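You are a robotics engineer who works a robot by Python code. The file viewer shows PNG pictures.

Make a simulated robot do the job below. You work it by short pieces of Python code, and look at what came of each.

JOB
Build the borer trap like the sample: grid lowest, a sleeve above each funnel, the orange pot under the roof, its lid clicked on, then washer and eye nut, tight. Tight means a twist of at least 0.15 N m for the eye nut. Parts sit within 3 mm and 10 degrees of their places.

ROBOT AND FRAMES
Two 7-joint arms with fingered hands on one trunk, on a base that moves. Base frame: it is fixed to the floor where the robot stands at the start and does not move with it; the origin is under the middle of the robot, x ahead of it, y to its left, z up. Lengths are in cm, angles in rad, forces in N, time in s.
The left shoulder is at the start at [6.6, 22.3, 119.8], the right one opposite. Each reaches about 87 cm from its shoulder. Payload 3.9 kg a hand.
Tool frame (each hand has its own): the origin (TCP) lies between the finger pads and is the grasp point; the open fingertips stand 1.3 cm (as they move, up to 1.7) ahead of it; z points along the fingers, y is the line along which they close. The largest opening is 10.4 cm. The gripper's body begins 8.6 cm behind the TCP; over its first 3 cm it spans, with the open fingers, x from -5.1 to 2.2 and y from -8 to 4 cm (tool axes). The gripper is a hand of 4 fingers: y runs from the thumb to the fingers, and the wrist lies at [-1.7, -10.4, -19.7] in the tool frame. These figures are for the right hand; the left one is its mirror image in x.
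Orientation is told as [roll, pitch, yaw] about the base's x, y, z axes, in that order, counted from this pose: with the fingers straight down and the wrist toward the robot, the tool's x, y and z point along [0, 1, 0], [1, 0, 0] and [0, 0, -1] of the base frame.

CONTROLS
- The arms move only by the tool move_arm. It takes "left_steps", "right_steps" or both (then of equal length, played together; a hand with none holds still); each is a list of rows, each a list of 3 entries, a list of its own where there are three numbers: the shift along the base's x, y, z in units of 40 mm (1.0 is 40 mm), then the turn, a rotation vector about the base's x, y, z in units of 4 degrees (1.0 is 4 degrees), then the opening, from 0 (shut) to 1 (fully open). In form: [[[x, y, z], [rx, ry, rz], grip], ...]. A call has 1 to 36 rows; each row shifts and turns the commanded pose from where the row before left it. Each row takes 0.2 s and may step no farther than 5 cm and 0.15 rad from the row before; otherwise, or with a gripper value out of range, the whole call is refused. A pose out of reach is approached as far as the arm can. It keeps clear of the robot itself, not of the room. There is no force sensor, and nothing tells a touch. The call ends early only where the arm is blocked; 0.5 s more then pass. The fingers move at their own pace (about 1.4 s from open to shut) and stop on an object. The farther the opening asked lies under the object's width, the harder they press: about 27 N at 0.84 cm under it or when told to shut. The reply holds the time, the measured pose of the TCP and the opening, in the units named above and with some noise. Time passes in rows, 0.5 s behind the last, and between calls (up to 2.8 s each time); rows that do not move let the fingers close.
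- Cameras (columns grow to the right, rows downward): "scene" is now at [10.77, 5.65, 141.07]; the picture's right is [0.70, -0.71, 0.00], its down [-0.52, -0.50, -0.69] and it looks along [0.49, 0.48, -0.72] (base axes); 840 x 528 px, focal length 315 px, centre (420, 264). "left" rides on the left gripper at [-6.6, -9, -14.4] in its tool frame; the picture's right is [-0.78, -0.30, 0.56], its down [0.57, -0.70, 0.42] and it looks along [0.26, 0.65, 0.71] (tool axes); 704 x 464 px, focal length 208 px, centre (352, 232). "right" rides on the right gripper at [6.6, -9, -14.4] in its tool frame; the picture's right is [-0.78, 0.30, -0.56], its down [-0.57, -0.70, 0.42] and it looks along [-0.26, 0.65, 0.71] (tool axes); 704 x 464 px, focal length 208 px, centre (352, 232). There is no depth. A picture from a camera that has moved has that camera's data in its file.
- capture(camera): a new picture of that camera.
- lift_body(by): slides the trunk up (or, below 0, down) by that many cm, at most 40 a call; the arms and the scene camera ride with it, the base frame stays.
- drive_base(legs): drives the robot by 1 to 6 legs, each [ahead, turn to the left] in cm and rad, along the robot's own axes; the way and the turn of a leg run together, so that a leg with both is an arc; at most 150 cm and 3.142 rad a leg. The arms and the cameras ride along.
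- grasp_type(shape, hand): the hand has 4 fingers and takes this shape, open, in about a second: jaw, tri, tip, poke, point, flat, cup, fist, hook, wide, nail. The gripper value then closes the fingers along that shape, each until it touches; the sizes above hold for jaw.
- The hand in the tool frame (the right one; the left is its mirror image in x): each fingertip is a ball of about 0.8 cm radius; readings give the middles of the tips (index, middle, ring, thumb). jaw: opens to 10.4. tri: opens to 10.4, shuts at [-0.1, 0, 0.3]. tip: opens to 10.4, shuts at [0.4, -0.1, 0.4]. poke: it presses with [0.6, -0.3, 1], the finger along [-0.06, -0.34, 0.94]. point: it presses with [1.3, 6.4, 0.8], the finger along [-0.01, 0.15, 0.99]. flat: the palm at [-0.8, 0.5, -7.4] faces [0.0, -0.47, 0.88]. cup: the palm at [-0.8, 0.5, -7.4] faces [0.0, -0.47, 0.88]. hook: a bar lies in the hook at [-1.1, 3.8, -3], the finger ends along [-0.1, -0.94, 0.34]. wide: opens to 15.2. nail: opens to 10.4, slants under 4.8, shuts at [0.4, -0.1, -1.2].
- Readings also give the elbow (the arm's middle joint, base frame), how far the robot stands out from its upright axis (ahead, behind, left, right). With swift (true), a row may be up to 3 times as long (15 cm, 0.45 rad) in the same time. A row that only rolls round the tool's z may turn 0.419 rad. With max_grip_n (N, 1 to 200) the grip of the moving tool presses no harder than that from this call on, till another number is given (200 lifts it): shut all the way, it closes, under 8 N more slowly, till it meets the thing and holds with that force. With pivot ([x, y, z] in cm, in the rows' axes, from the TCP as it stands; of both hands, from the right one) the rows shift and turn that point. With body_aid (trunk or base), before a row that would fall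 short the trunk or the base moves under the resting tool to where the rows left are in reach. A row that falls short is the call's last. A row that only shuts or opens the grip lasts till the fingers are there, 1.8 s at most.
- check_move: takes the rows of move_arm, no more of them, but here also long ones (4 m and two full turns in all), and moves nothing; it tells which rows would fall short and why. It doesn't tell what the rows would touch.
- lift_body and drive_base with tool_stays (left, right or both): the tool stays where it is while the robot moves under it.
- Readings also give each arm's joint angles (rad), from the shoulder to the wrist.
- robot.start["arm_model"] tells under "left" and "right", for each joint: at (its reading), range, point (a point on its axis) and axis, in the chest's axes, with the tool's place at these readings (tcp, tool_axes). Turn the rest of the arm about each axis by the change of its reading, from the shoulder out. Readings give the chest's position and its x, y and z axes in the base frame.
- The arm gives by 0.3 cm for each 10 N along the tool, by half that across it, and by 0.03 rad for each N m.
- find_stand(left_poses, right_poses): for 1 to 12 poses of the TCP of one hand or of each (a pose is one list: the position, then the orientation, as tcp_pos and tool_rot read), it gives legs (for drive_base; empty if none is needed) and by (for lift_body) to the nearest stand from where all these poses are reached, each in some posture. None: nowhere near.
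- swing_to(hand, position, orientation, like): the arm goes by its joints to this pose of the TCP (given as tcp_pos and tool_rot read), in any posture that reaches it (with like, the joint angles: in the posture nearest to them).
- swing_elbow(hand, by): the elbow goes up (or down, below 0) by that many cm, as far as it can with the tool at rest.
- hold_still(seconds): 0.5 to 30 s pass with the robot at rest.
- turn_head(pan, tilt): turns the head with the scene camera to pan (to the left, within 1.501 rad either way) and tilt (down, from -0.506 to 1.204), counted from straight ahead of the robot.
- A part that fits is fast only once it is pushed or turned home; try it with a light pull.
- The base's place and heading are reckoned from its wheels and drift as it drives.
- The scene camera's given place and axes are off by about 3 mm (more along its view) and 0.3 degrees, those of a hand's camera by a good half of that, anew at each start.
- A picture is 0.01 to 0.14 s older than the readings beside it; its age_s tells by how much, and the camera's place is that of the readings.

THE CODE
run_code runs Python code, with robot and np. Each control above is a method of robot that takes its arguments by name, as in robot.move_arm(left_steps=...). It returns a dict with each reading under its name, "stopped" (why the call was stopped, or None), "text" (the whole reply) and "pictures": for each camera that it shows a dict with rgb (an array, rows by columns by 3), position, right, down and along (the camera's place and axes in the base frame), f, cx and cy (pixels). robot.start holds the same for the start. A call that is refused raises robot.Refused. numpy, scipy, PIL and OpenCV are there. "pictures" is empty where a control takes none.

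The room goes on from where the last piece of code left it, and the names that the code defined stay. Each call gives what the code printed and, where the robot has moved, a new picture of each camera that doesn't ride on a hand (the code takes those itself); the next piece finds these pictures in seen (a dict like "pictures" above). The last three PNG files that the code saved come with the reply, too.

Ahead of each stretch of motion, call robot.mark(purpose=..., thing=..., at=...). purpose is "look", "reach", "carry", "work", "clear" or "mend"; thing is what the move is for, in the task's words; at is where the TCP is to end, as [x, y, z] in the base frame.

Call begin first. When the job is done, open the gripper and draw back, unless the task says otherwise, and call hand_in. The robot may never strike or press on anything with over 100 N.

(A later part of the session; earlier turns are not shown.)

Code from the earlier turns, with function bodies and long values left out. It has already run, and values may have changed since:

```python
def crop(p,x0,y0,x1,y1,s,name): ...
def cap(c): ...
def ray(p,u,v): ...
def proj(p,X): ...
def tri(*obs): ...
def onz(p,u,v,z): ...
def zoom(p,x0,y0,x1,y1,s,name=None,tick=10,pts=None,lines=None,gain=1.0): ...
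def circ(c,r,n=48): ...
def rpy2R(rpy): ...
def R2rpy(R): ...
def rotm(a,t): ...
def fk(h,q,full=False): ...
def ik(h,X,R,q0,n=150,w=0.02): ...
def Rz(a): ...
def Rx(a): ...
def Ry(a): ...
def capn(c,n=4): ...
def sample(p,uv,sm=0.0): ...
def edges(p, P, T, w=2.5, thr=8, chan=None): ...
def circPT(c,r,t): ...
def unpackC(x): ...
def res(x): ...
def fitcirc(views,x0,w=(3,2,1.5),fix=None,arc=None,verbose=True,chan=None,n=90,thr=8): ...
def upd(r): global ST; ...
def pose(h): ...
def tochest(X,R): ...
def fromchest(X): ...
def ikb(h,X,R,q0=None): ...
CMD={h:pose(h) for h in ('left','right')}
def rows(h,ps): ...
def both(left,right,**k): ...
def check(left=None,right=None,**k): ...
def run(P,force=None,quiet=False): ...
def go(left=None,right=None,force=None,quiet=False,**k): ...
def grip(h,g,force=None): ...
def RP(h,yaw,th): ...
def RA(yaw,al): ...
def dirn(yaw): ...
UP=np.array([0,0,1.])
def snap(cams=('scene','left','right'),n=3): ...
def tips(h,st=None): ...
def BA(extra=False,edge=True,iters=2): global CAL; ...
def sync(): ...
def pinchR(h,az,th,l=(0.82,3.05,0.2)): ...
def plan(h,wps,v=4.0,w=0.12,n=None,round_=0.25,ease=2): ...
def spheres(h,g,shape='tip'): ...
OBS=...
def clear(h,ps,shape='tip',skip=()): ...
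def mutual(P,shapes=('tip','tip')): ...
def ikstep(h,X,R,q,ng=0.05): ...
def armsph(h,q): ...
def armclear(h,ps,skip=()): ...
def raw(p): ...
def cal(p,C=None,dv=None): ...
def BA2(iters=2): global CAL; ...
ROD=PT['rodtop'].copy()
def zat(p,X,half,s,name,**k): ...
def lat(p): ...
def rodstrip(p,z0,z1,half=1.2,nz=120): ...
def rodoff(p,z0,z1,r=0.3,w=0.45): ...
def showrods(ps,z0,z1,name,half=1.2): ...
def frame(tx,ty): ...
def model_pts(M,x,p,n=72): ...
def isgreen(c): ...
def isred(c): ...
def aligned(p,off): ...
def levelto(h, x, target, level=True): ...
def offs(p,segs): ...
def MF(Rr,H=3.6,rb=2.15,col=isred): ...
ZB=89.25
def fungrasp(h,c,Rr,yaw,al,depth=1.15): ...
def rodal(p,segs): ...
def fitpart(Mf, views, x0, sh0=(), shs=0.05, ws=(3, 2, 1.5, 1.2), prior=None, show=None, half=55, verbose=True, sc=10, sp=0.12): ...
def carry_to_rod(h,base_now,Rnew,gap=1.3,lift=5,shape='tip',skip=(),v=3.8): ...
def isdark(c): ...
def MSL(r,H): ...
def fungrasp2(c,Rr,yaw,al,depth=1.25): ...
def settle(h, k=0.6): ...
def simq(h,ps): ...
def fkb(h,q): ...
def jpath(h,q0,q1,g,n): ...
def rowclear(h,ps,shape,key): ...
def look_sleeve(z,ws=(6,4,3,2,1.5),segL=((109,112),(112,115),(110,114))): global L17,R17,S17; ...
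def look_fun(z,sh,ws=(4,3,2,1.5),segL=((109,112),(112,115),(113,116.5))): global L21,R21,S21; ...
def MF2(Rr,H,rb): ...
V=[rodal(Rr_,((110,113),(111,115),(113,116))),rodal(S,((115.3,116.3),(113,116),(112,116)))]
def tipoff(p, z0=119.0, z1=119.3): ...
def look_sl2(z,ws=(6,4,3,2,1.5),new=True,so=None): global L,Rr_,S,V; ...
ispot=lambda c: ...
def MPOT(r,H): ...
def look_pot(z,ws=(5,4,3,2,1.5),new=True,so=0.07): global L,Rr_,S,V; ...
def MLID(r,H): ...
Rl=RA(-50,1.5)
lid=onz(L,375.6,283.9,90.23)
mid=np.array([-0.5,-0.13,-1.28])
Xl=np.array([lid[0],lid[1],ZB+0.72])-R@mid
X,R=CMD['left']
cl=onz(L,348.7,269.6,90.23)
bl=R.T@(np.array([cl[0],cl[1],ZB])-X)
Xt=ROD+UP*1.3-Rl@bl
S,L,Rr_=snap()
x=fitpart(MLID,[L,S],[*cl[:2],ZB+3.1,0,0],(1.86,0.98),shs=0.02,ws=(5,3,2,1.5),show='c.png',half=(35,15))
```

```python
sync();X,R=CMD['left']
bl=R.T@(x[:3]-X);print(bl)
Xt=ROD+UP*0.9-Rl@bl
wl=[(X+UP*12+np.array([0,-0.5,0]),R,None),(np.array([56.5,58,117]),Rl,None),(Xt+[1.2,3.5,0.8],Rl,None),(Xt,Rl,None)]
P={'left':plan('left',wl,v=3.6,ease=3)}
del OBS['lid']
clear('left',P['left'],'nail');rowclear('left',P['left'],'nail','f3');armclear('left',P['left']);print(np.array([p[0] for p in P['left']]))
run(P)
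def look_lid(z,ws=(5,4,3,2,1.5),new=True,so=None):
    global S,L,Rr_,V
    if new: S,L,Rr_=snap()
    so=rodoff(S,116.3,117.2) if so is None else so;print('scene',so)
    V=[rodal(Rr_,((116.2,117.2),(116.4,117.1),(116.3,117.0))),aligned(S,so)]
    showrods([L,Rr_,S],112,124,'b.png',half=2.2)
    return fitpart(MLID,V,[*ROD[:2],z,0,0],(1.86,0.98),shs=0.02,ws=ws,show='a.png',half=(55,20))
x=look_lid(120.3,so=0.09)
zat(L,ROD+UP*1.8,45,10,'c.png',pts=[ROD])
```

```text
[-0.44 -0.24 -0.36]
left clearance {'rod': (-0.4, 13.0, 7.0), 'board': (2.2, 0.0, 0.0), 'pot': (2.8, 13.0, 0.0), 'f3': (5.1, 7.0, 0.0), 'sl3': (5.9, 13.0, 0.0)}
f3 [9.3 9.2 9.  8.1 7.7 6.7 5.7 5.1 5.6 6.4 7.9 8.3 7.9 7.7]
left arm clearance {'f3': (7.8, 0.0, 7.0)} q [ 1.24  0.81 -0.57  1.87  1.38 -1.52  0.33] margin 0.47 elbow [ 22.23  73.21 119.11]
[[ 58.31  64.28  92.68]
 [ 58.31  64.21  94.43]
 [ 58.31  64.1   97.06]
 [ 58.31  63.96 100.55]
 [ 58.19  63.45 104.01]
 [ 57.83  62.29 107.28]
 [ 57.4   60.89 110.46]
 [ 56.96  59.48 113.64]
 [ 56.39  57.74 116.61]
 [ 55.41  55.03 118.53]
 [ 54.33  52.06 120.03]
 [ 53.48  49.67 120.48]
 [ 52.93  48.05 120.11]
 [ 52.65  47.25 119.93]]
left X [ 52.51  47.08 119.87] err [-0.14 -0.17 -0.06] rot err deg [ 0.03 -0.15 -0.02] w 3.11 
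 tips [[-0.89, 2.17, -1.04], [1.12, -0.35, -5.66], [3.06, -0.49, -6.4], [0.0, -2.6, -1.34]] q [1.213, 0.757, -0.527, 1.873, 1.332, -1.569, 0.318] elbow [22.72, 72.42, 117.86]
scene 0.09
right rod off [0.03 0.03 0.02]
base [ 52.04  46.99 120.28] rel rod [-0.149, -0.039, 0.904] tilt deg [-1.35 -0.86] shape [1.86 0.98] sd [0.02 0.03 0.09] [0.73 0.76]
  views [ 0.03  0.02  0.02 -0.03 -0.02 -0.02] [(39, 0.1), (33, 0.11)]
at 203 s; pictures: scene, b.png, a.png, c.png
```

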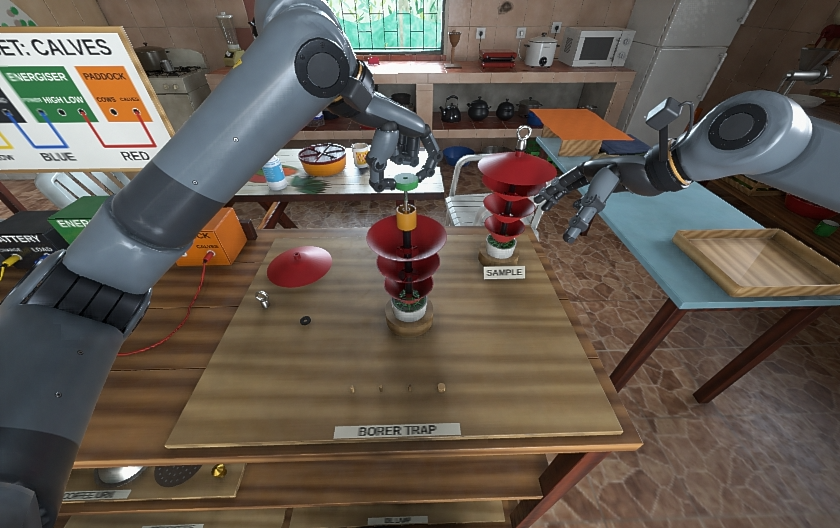

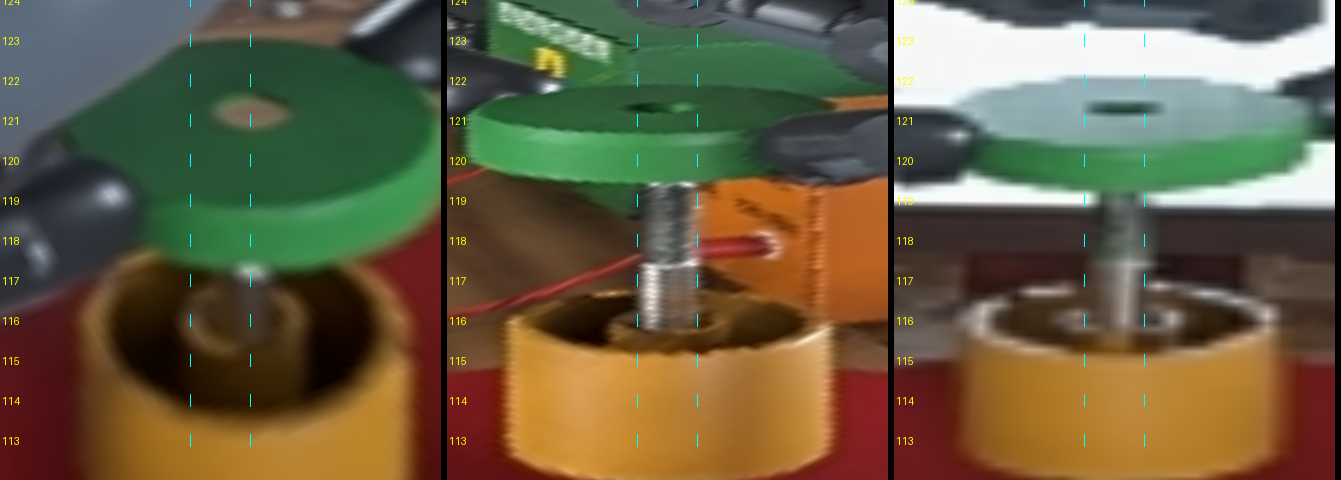

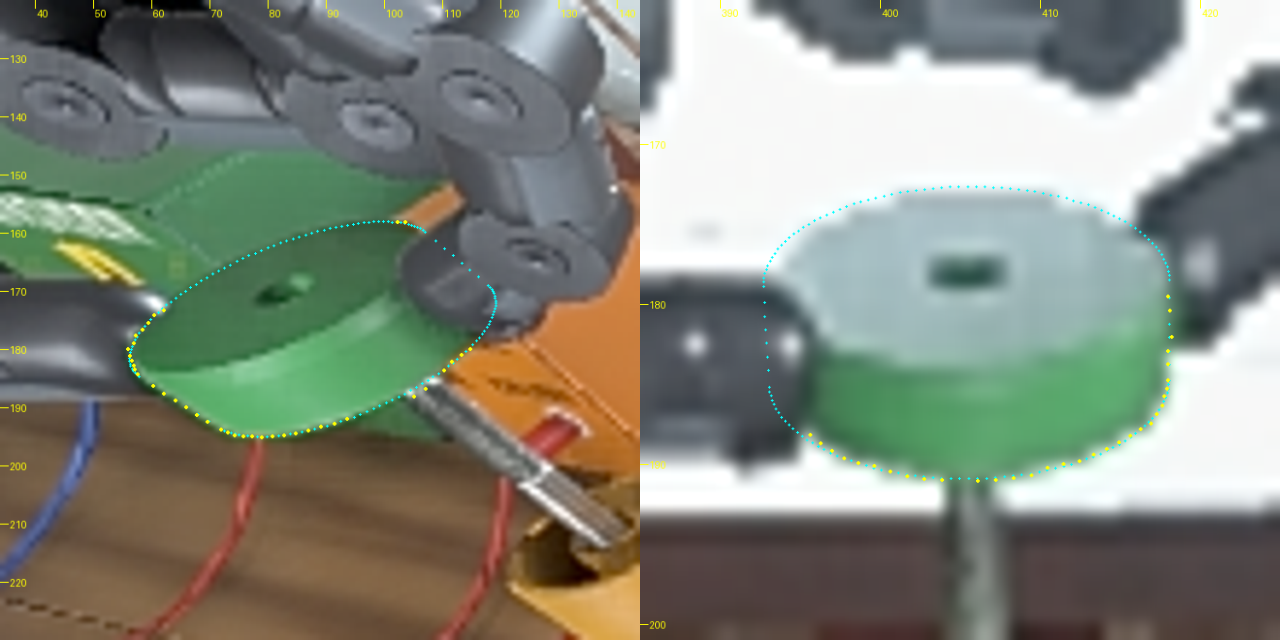

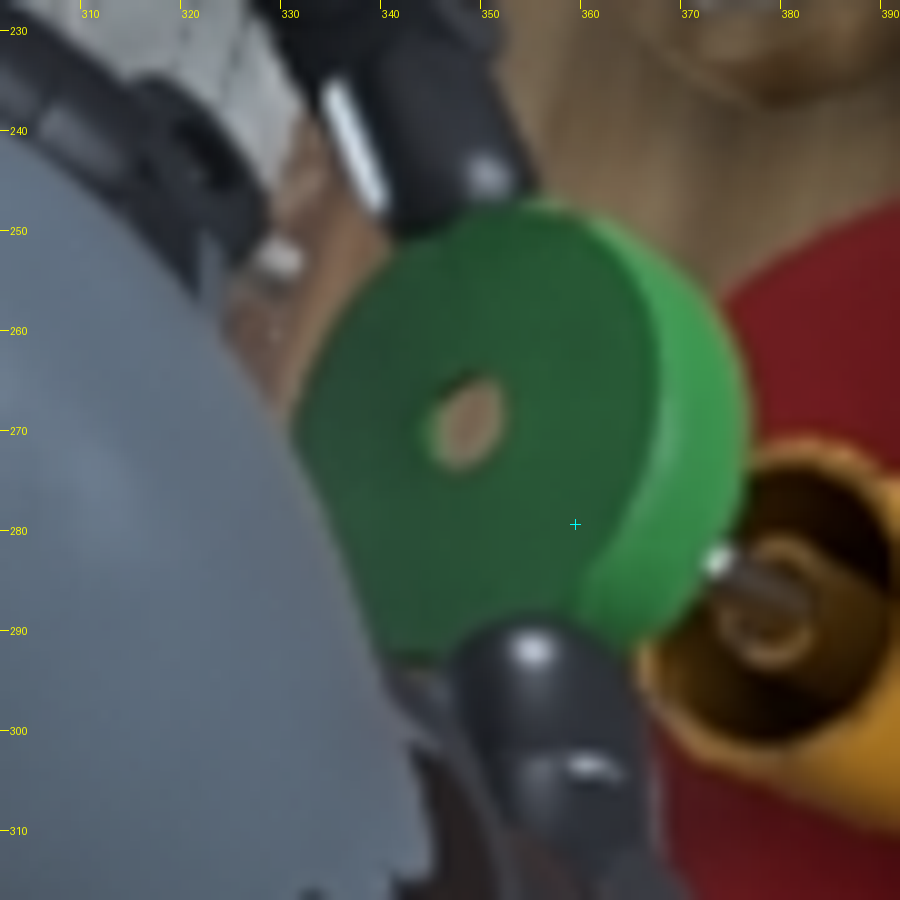

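```python
x2=x.copy();x2[0]=ROD[0]-0.11;x2[1]=ROD[1]-0.01
sync();Xn,Rn=levelto('left',x2,np.array([ROD[0],ROD[1],118.85]))
go(left=[(Xn,Rn,None)],n=4)
x=look_lid(118.85,so=0.09)
zat(L,ROD+UP*0.5,45,10,'c.png',pts=[ROD])
```

```text
left X [ 52.93  47.22 118.44] err [0.32 0.14 0.01] rot err deg [ 0.03 -0.14 -0.03] w 3.11 
 tips [[-0.89, 2.17, -1.04], [1.12, -0.35, -5.66], [3.06, -0.49, -6.4], [0.0, -2.6, -1.34]] q [1.189, 0.75, -0.532, 1.864, 1.33, -1.553, 0.311] elbow [22.65, 72.47, 117.02]
scene 0.09
right rod off [0.03 0.03 0.03]
base [ 52.37  47.04 118.94] rel rod [0.182, 0.013, -0.444] tilt deg [-0.67 -0.27] shape [1.86 0.98] sd [0.01 0.04 0.1 ] [0.5  0.57]
  views [ 0.01  0.    0.01 -0.01 -0.    0.02] [(63, 0.11), (33, 0.13)]
at 204 s; pictures: scene, b.png, a.png, c.png
```

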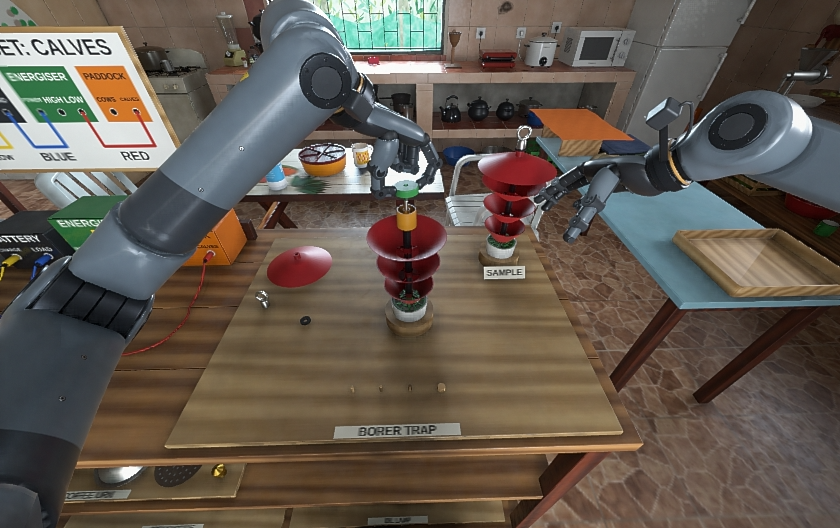

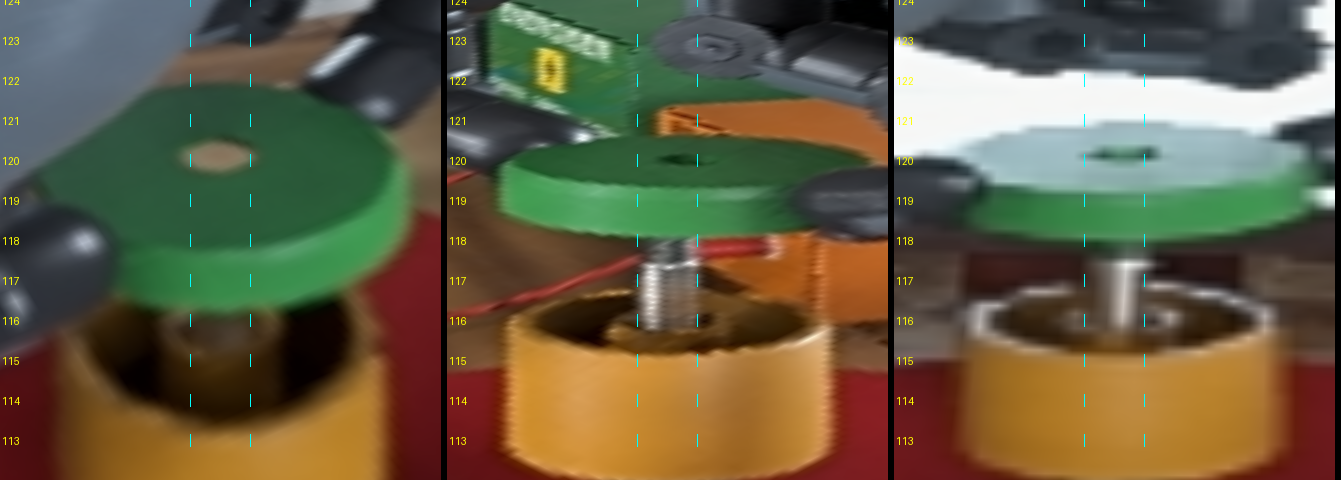

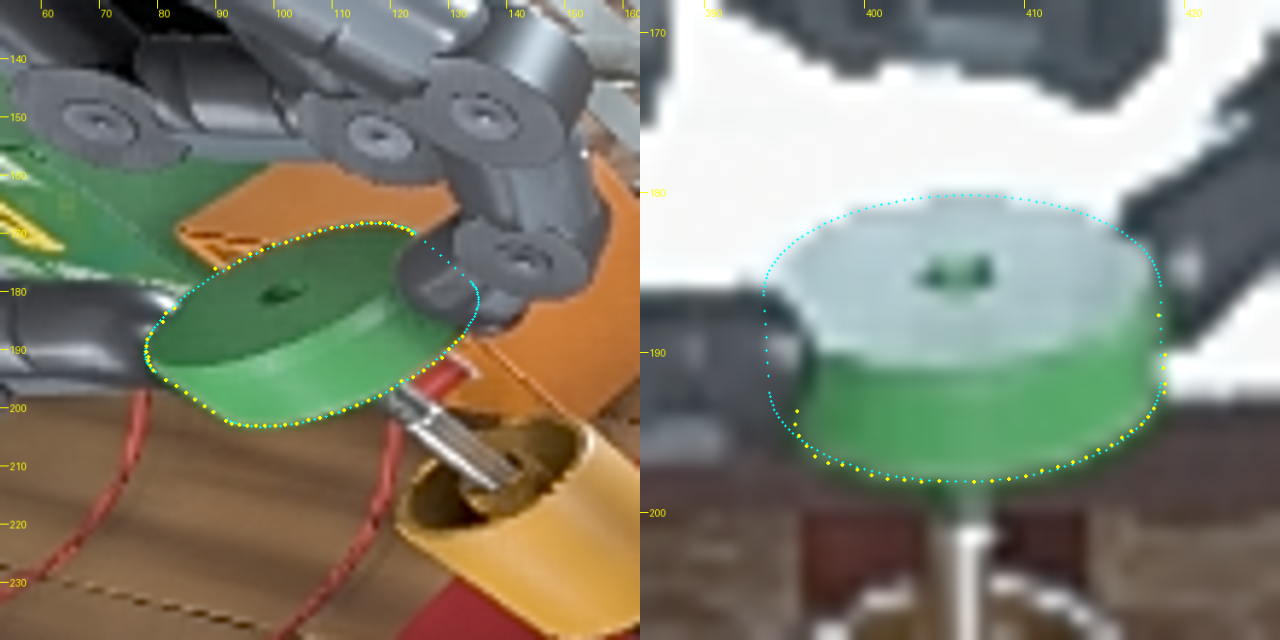

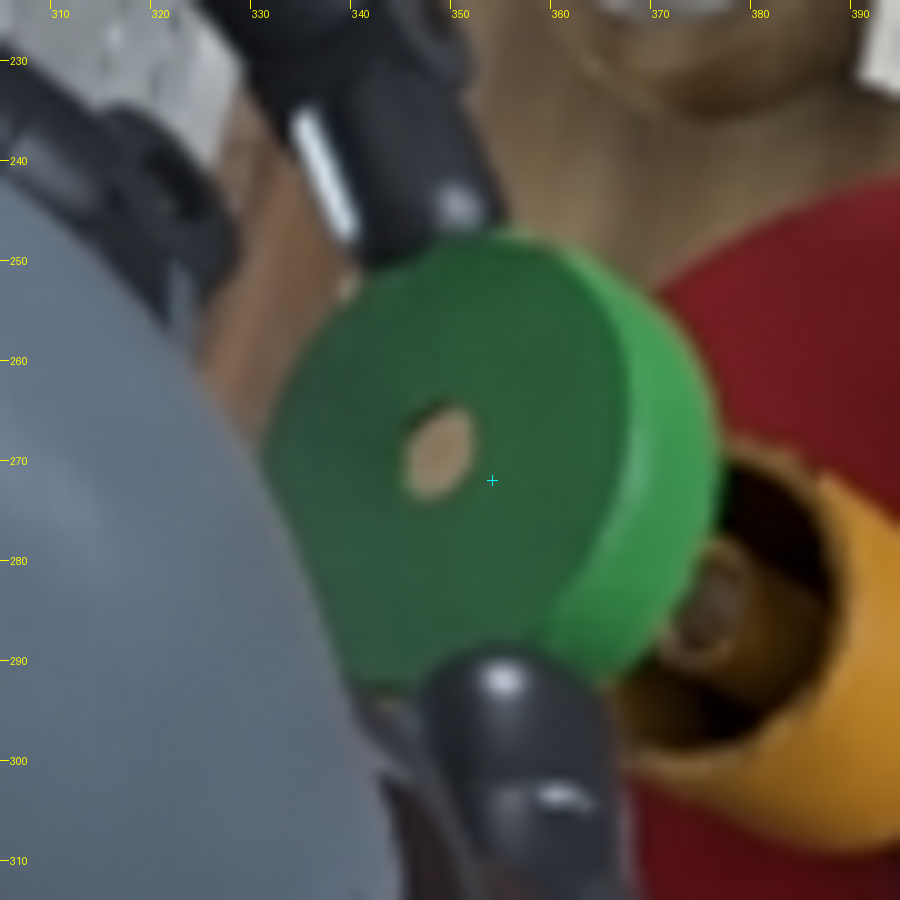

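```python
sync();X,R=CMD['left']
go(left=[(X+np.array([-0.17,-0.02,-0.2]),R,None)],n=2)
x=look_lid(118.7,so=0.09)
zat(L,ROD+UP*0.5,30,14,'c.png',pts=[ROD])
```

```text
left X [ 52.74  47.16 118.17] err [-0.02 -0.04 -0.07] rot err deg [ 0.09 -0.07  0.12] w 3.11 
 tips [[-0.89, 2.17, -1.04], [1.12, -0.35, -5.66], [3.06, -0.49, -6.4], [0.0, -2.6, -1.34]] q [1.182, 0.756, -0.531, 1.878, 1.33, -1.553, 0.316] elbow [22.29, 72.67, 116.77]
scene 0.09
right rod off [0.03 0.03 0.02]
base [ 52.12  47.04 118.8 ] rel rod [-0.076, 0.006, -0.576] tilt deg [-1.18 -0.16] shape [1.86 0.98] sd [0.01 0.03 0.1 ] [0.52 0.6 ]
  views [ 0.01 -0.    0.01 -0.01 -0.01 -0.02] [(62, 0.13), (36, 0.11)]
at 205 s; pictures: scene, b.png, a.png, c.png
```

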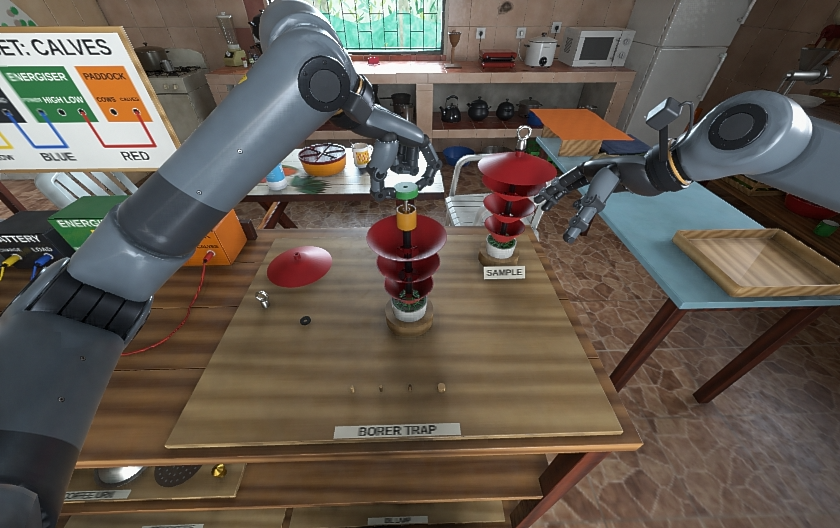

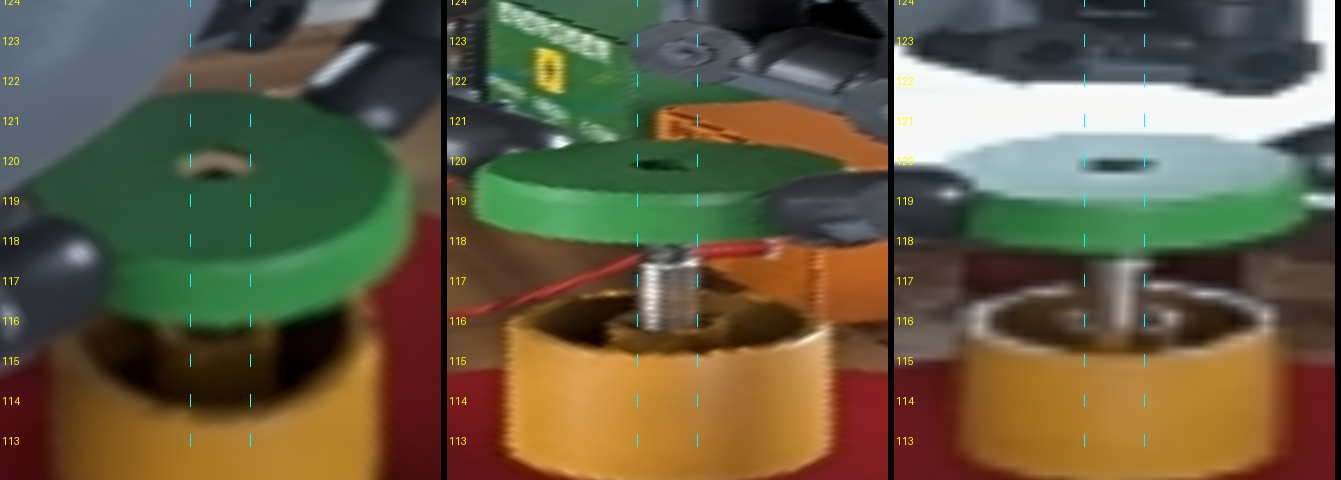

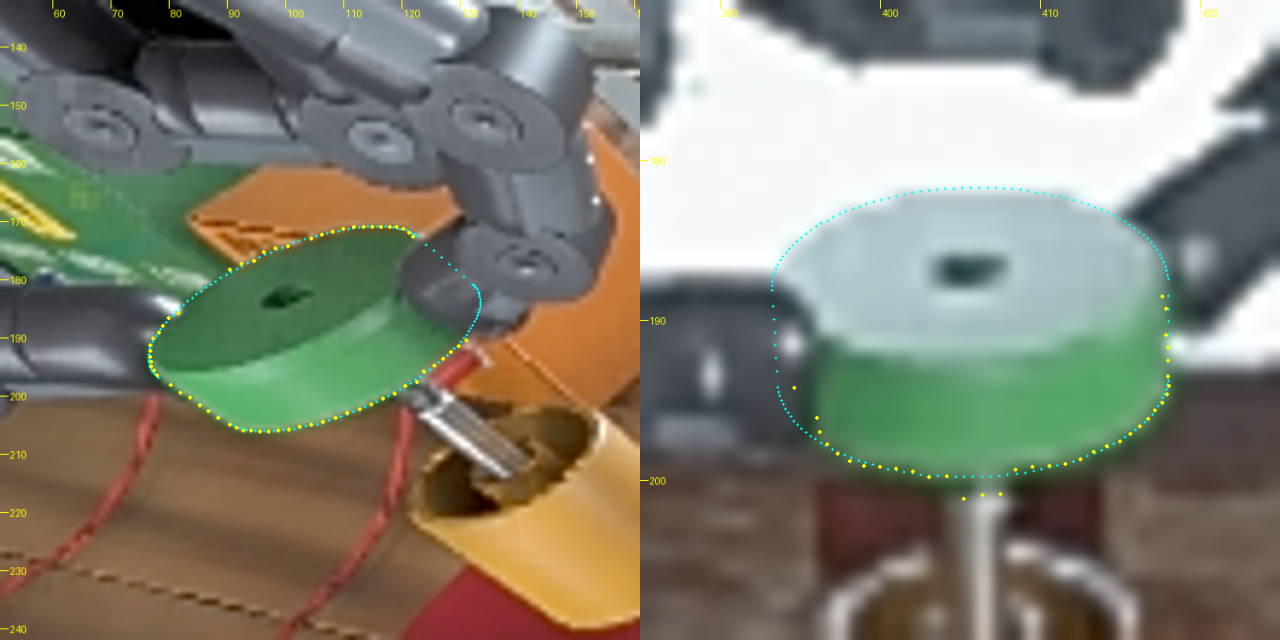

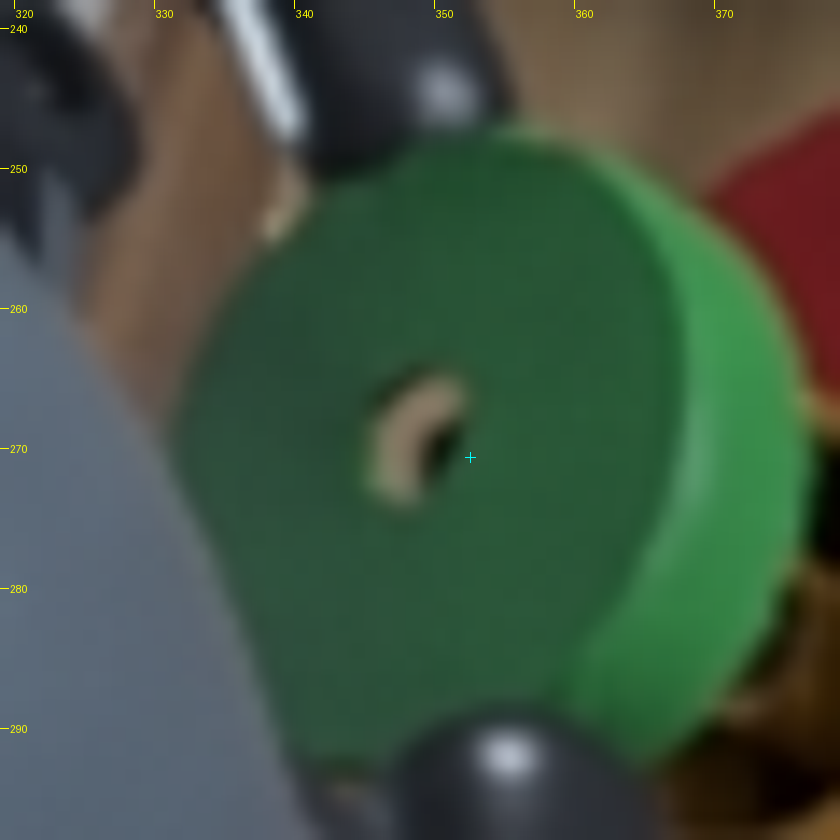

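```python
sync();X,R=CMD['left']
d=np.array([0.06,-0.01,0])
go(left=[(X+d-UP*0.1,R,None),(X+d-UP*1.6,R,None)],v=0.4,ease=1)
x=look_lid(117.2,so=0.09)
zat(L,ROD,40,11,'c.png',pts=[ROD])
```

```text
left X [ 52.86  47.22 116.83] err [0.06 0.07 0.26] rot err deg [-0.09  0.07 -0.12] w 3.11 
 tips [[-0.89, 2.17, -1.04], [1.12, -0.35, -5.66], [3.06, -0.49, -6.4], [0.0, -2.6, -1.34]] q [1.148, 0.757, -0.543, 1.894, 1.309, -1.531, 0.311] elbow [22.22, 72.51, 116.3]
scene 0.09
right rod off [0.25 0.4  0.39]
base [ 51.86  46.97 117.37] rel rod [-0.329, -0.062, -2.012] tilt deg [-0.74 -0.51] shape [1.85 0.98] sd [0.01 0.03 0.1 ] [0.64 0.71]
  views [ 0.07  0.03  0.   -0.07 -0.05 -0.03] [(57, 0.13), (38, 0.17)]
at 206 s; pictures: scene, b.png, a.png, c.png
```

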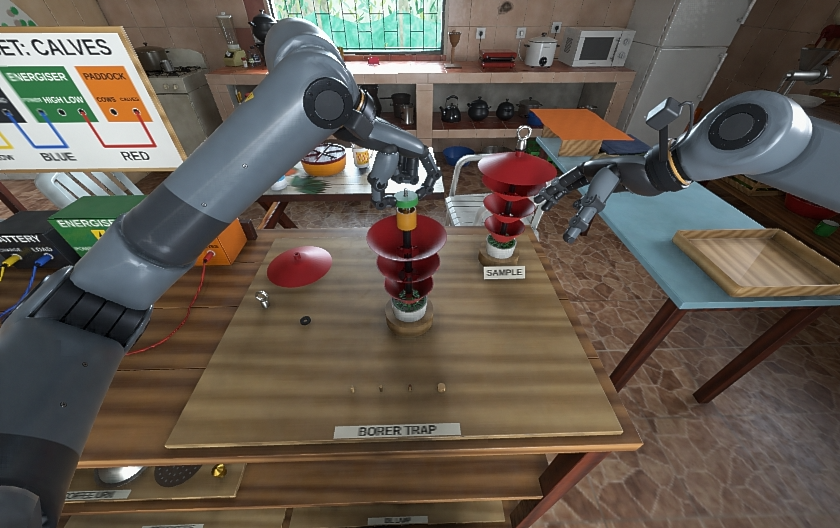

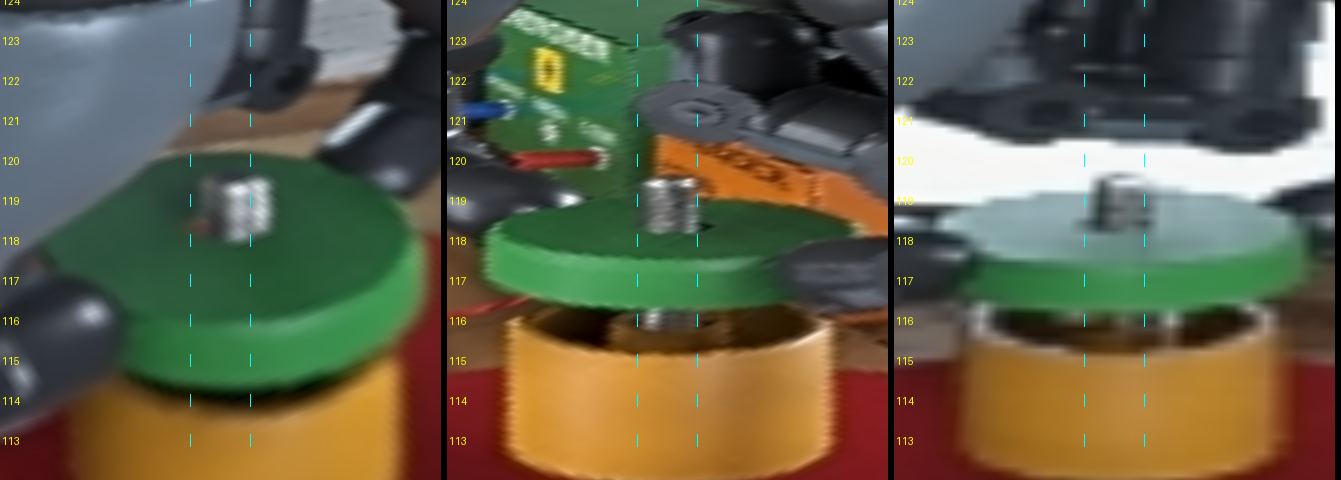

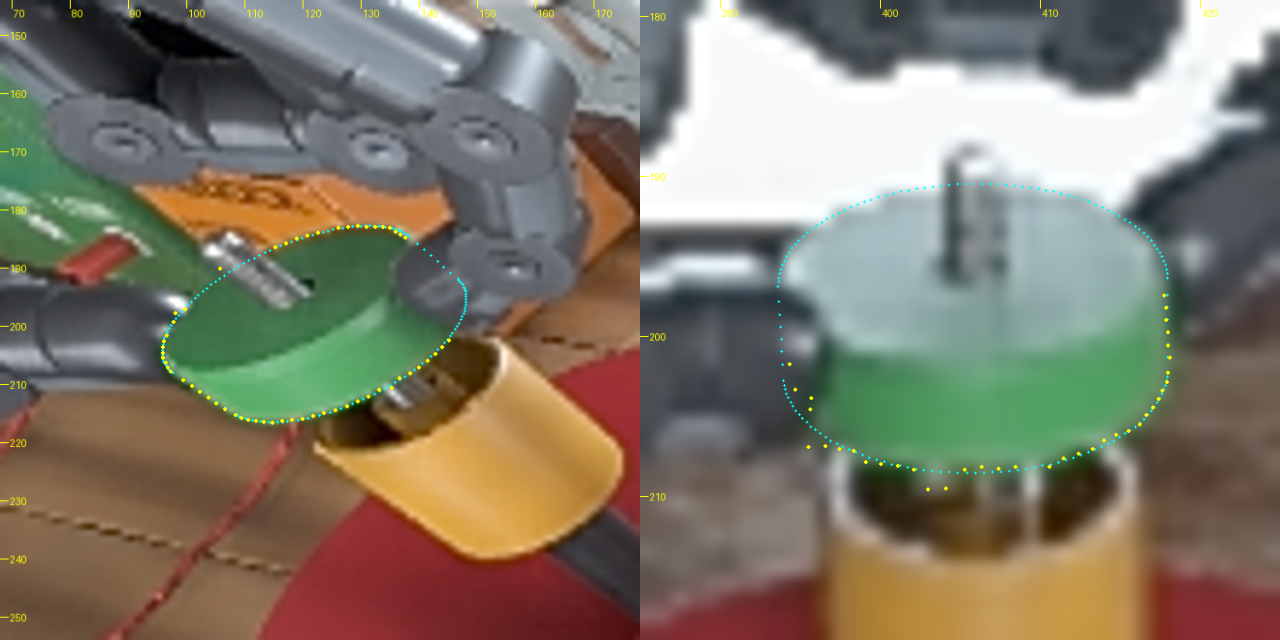

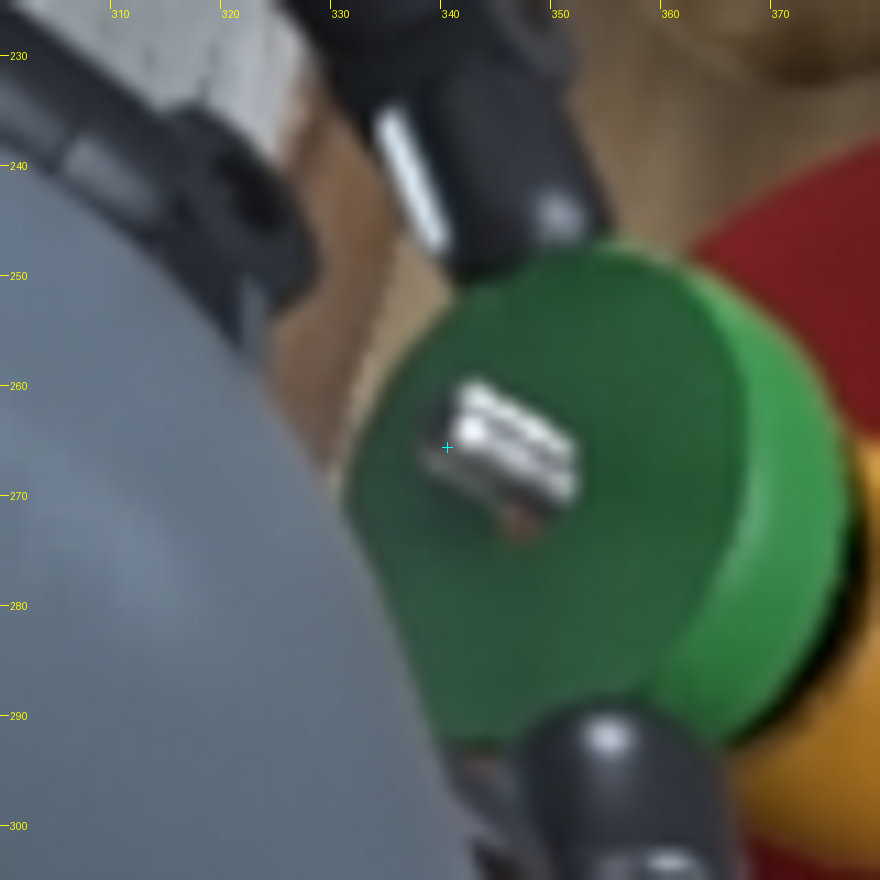

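```python
sync();X,R=CMD['left']
d=np.array([-0.03,-0.07,0])
go(left=[(X+d-UP*0.3,R,None),(X+d-UP*1.9,R,None)],v=0.4,ease=1)
def look_lid2(z,ws=(4,3,2,1.5),new=True):
    global S,L,Rr_,V
    if new: S,L,Rr_=snap()
    ro=rodoff(Rr_,118.2,119.2,r=0.26);so=rodoff(S,118.3,119.2,r=0.26);print('off',ro,so)
    V=[aligned(Rr_,ro),aligned(S,0.09)]
    showrods([L,Rr_,S],110,122,'b.png',half=2.2)
    return fitpart(MLID,V,[*ROD[:2],z,0,0],(1.86,0.98),shs=0.02,ws=ws,show='a.png',half=(55,20))
x=look_lid2(115.5)
zat(L,ROD-UP*3,50,9,'c.png',pts=[ROD])
```

```text
left X [ 52.76  47.26 114.78] err [-0.07  0.11 -0.15] rot err deg [0. 0. 0.] w 3.14 
 tips [[-0.92, 2.32, -1.08], [1.12, -0.35, -5.66], [3.06, -0.49, -6.4], [-0.08, -2.5, -1.37]] q [1.107, 0.759, -0.559, 1.92, 1.281, -1.503, 0.311] elbow [21.74, 73.36, 114.95]
off 0.10000000000000048 0.15000000000000052
base [ 52.15  46.96 115.39] rel rod [-0.044, -0.075, -3.992] tilt deg [-0.3  -1.52] shape [1.85 0.98] sd [0.01 0.03 0.1 ] [0.93 0.75]
  views [ 0.05  0.01 -0.   -0.05 -0.03 -0.02] [(59, 0.22), (37, 0.1)]
at 208 s; pictures: scene, b.png, a.png, c.png
```

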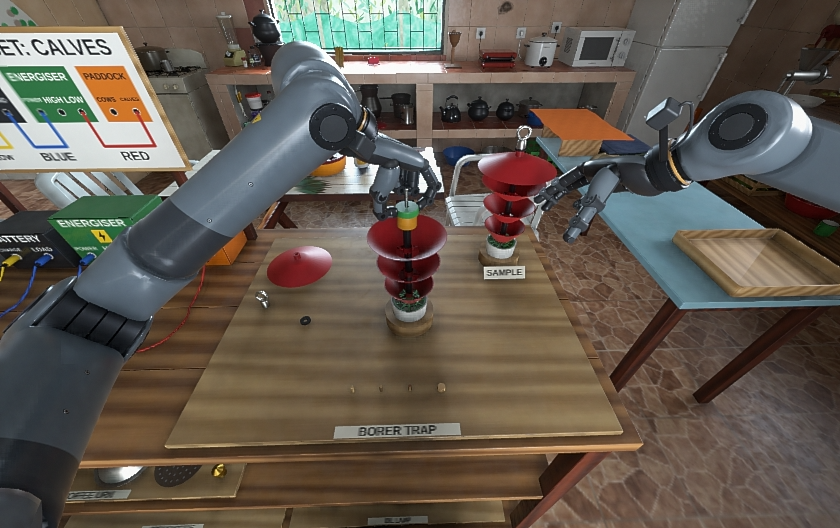

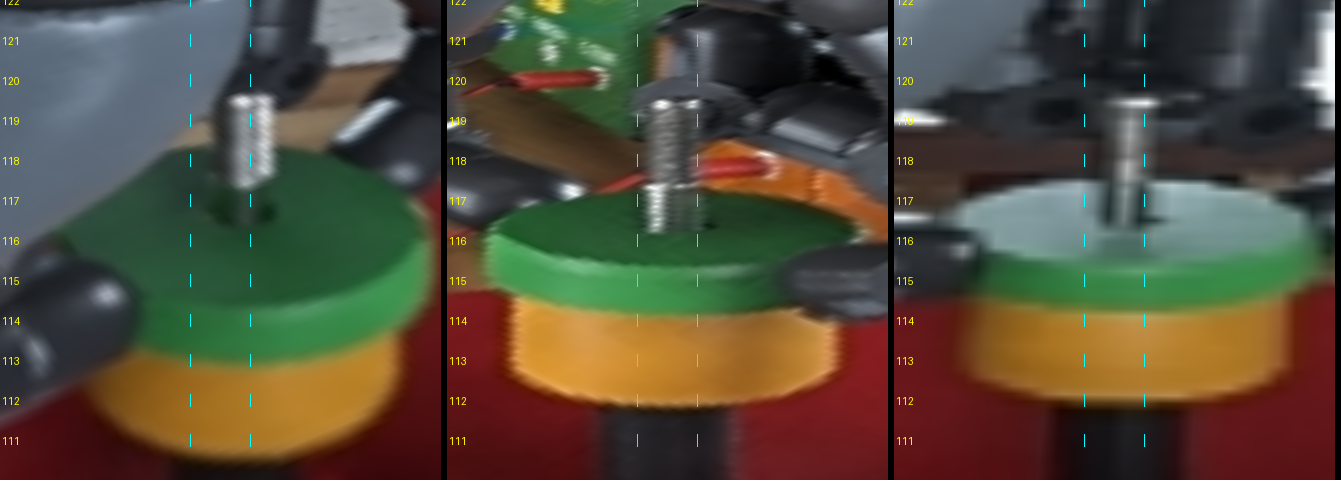

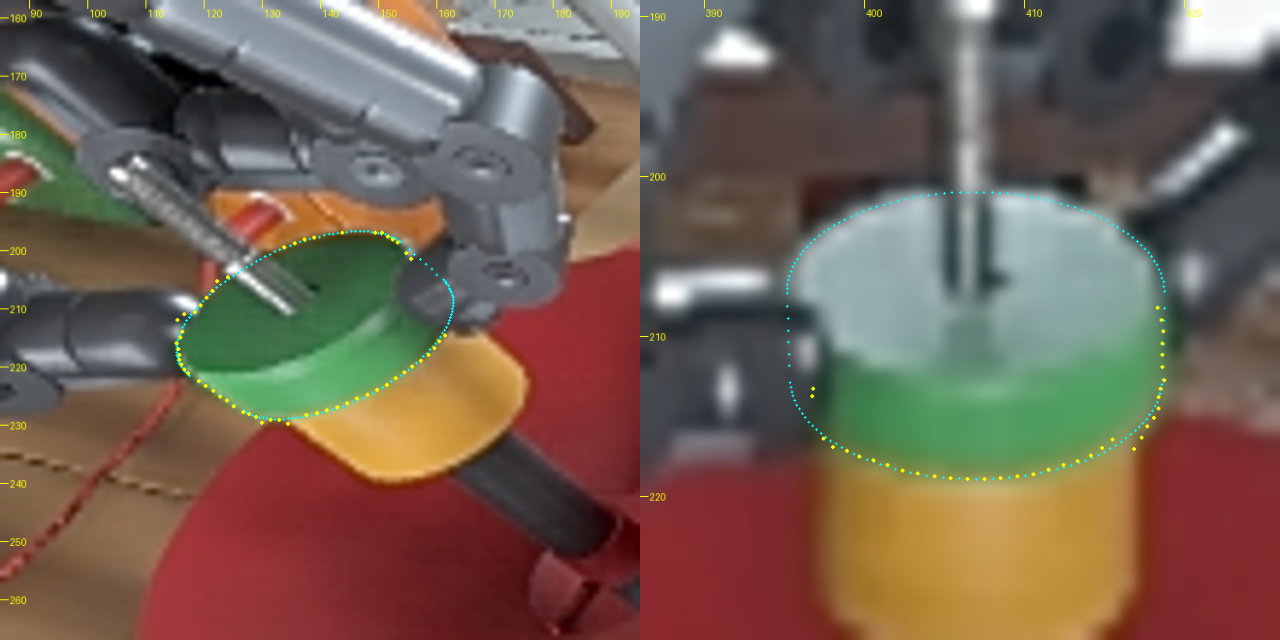

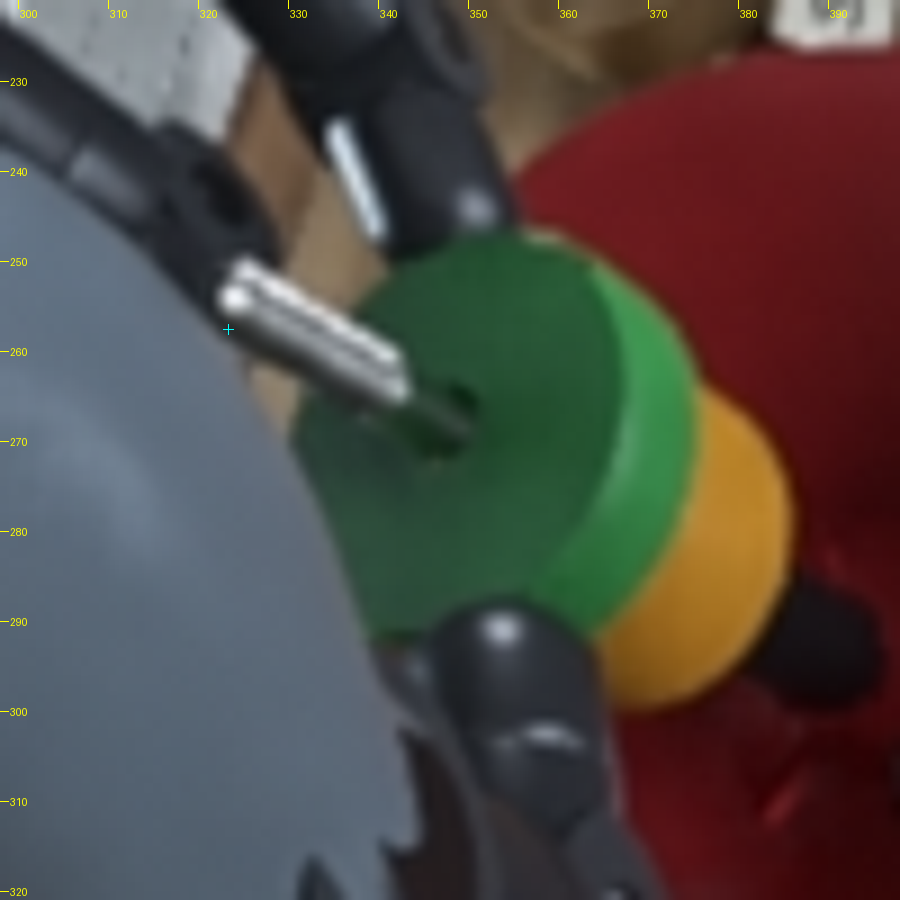

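```python
sync();X,R=CMD['left']
Xlid0=X.copy();Rb4=Rr_;Sb4=S
robot.mark(purpose='work',thing='lid',at=(X-UP*1.0).tolist())
ps=[(X,R,0.0),(X,R,0.0)]+[(X-UP*z,R,0.0) for z in (0.2,0.4,0.6,0.8,1.0)]
run({'left':ps},force=25)
x=look_lid2(115.1)
zat(L,ROD-UP*3,50,9,'c.png',pts=[ROD])
```

```text
left X [ 52.64  47.09 114.35] err [-0.12 -0.17  0.57] rot err deg [ 0.09 -0.27  0.12] w 2.39 
 tips [[-0.91, 1.83, -1.11], [1.12, -0.35, -5.66], [3.06, -0.49, -6.4], [0.22, -2.04, -1.41]] q [1.096, 0.759, -0.565, 1.925, 1.271, -1.496, 0.312] elbow [21.43, 73.12, 114.67]
off 0.27000000000000063 0.16000000000000053
base [ 52.    46.9  115.82] rel rod [-0.195, -0.134, -3.563] tilt deg [8.18 1.11] shape [1.86 0.98] sd [0.01 0.03 0.1 ] [0.77 0.7 ]
  views [ 0.04  0.04  0.02 -0.04 -0.03  0.02] [(74, 0.24), (60, 0.3)]
at 210 s; pictures: scene, b.png, a.png, c.png
```

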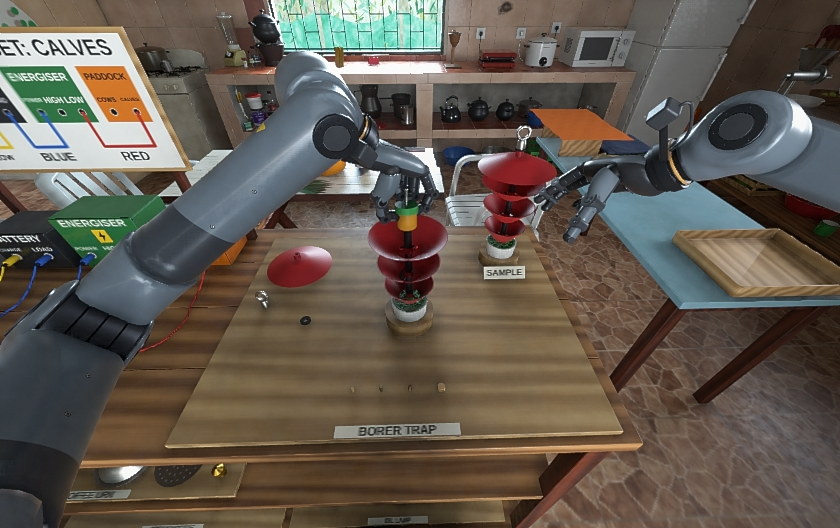

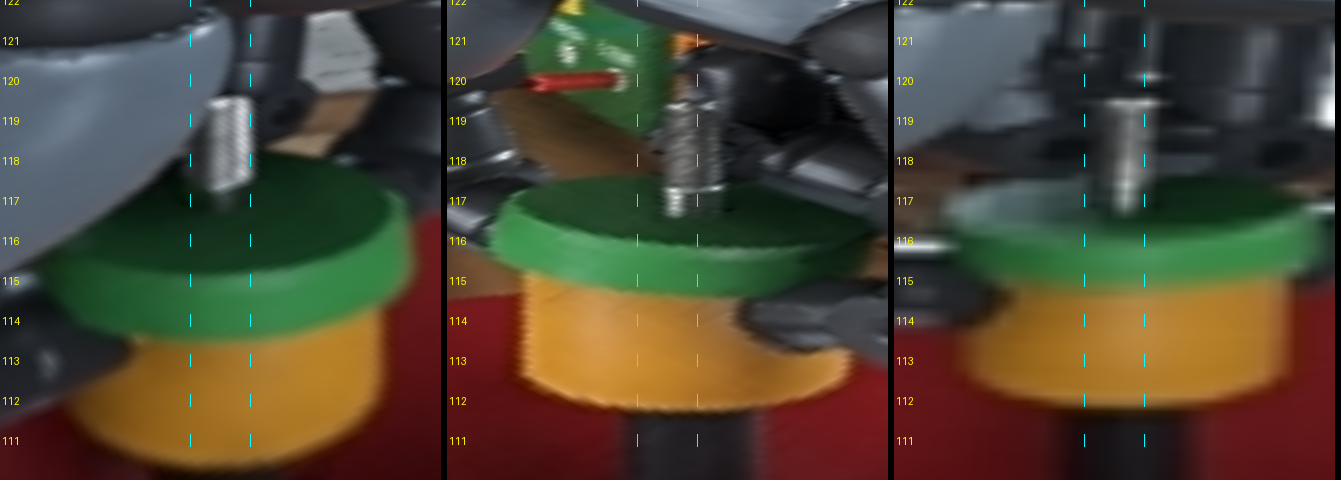

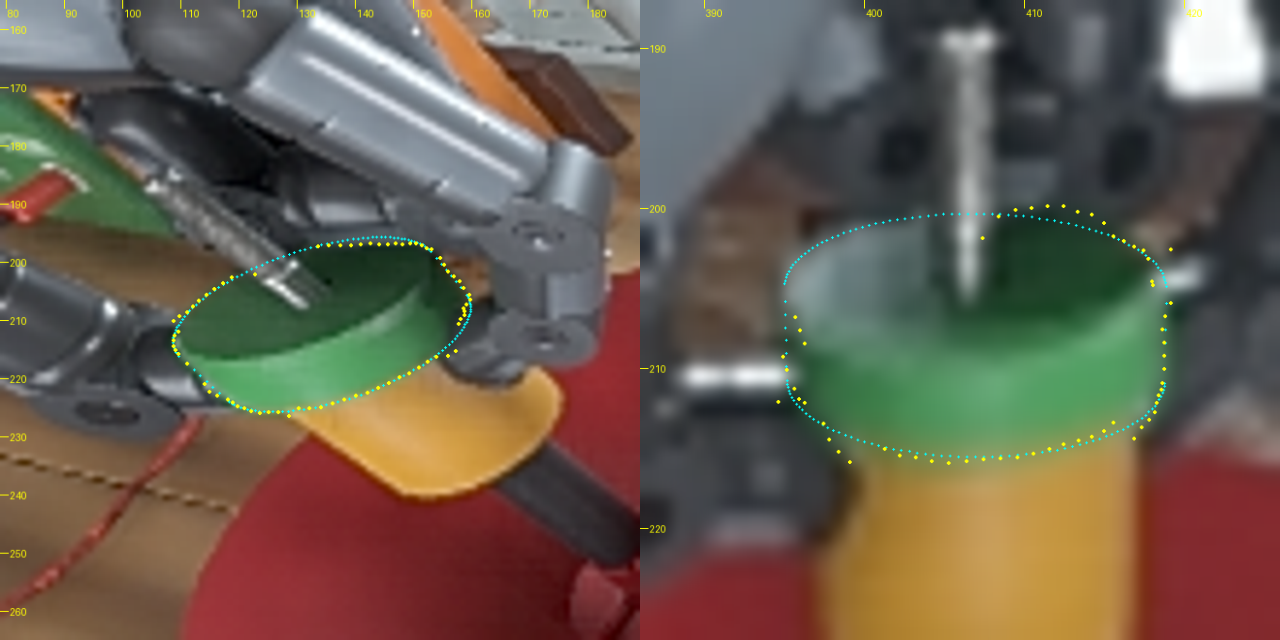

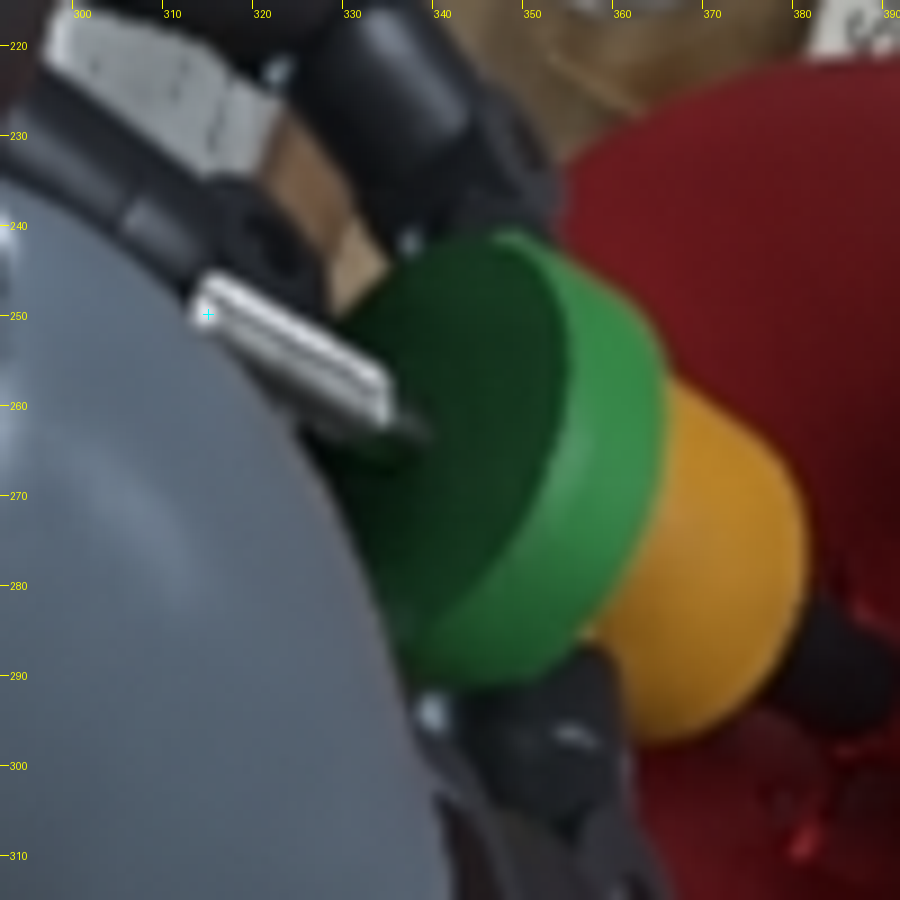

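```python
sync();X,R=CMD['left']
robot.mark(purpose='mend',thing='lid',at=[52.2,47.0,119.2])
run({'left':[(X+UP*0.45,R,0.0)]},force=10,quiet=True)
sync();X,R=CMD['left'];print(X)
grip('left',0.55)
x=look_lid2(115.4)
```

```text
[ 52.68  47.01 114.19]
left X [ 52.69  47.01 114.22] err [0.01 0.   0.03] rot err deg [0. 0. 0.] w 5.75 
 tips [[-0.98, 3.61, -0.56], [1.12, -0.3, -4.64], [3.04, -0.75, -5.37], [-0.03, -3.71, -0.71]] q [1.098, 0.759, -0.565, 1.923, 1.272, -1.499, 0.311] elbow [21.43, 73.12, 114.67]
off 0.2500000000000006 0.17000000000000054
base [ 52.12  46.99 115.3 ] rel rod [-0.075, -0.039, -4.077] tilt deg [0.57 0.36] shape [1.88 0.98] sd [0.01 0.02 0.1 ] [0.66 0.71]
  views [ 0.05  0.08  0.06 -0.05 -0.03  0.  ] [(74, 0.17), (58, 0.14)]
at 213 s; pictures: scene, b.png, a.png
```

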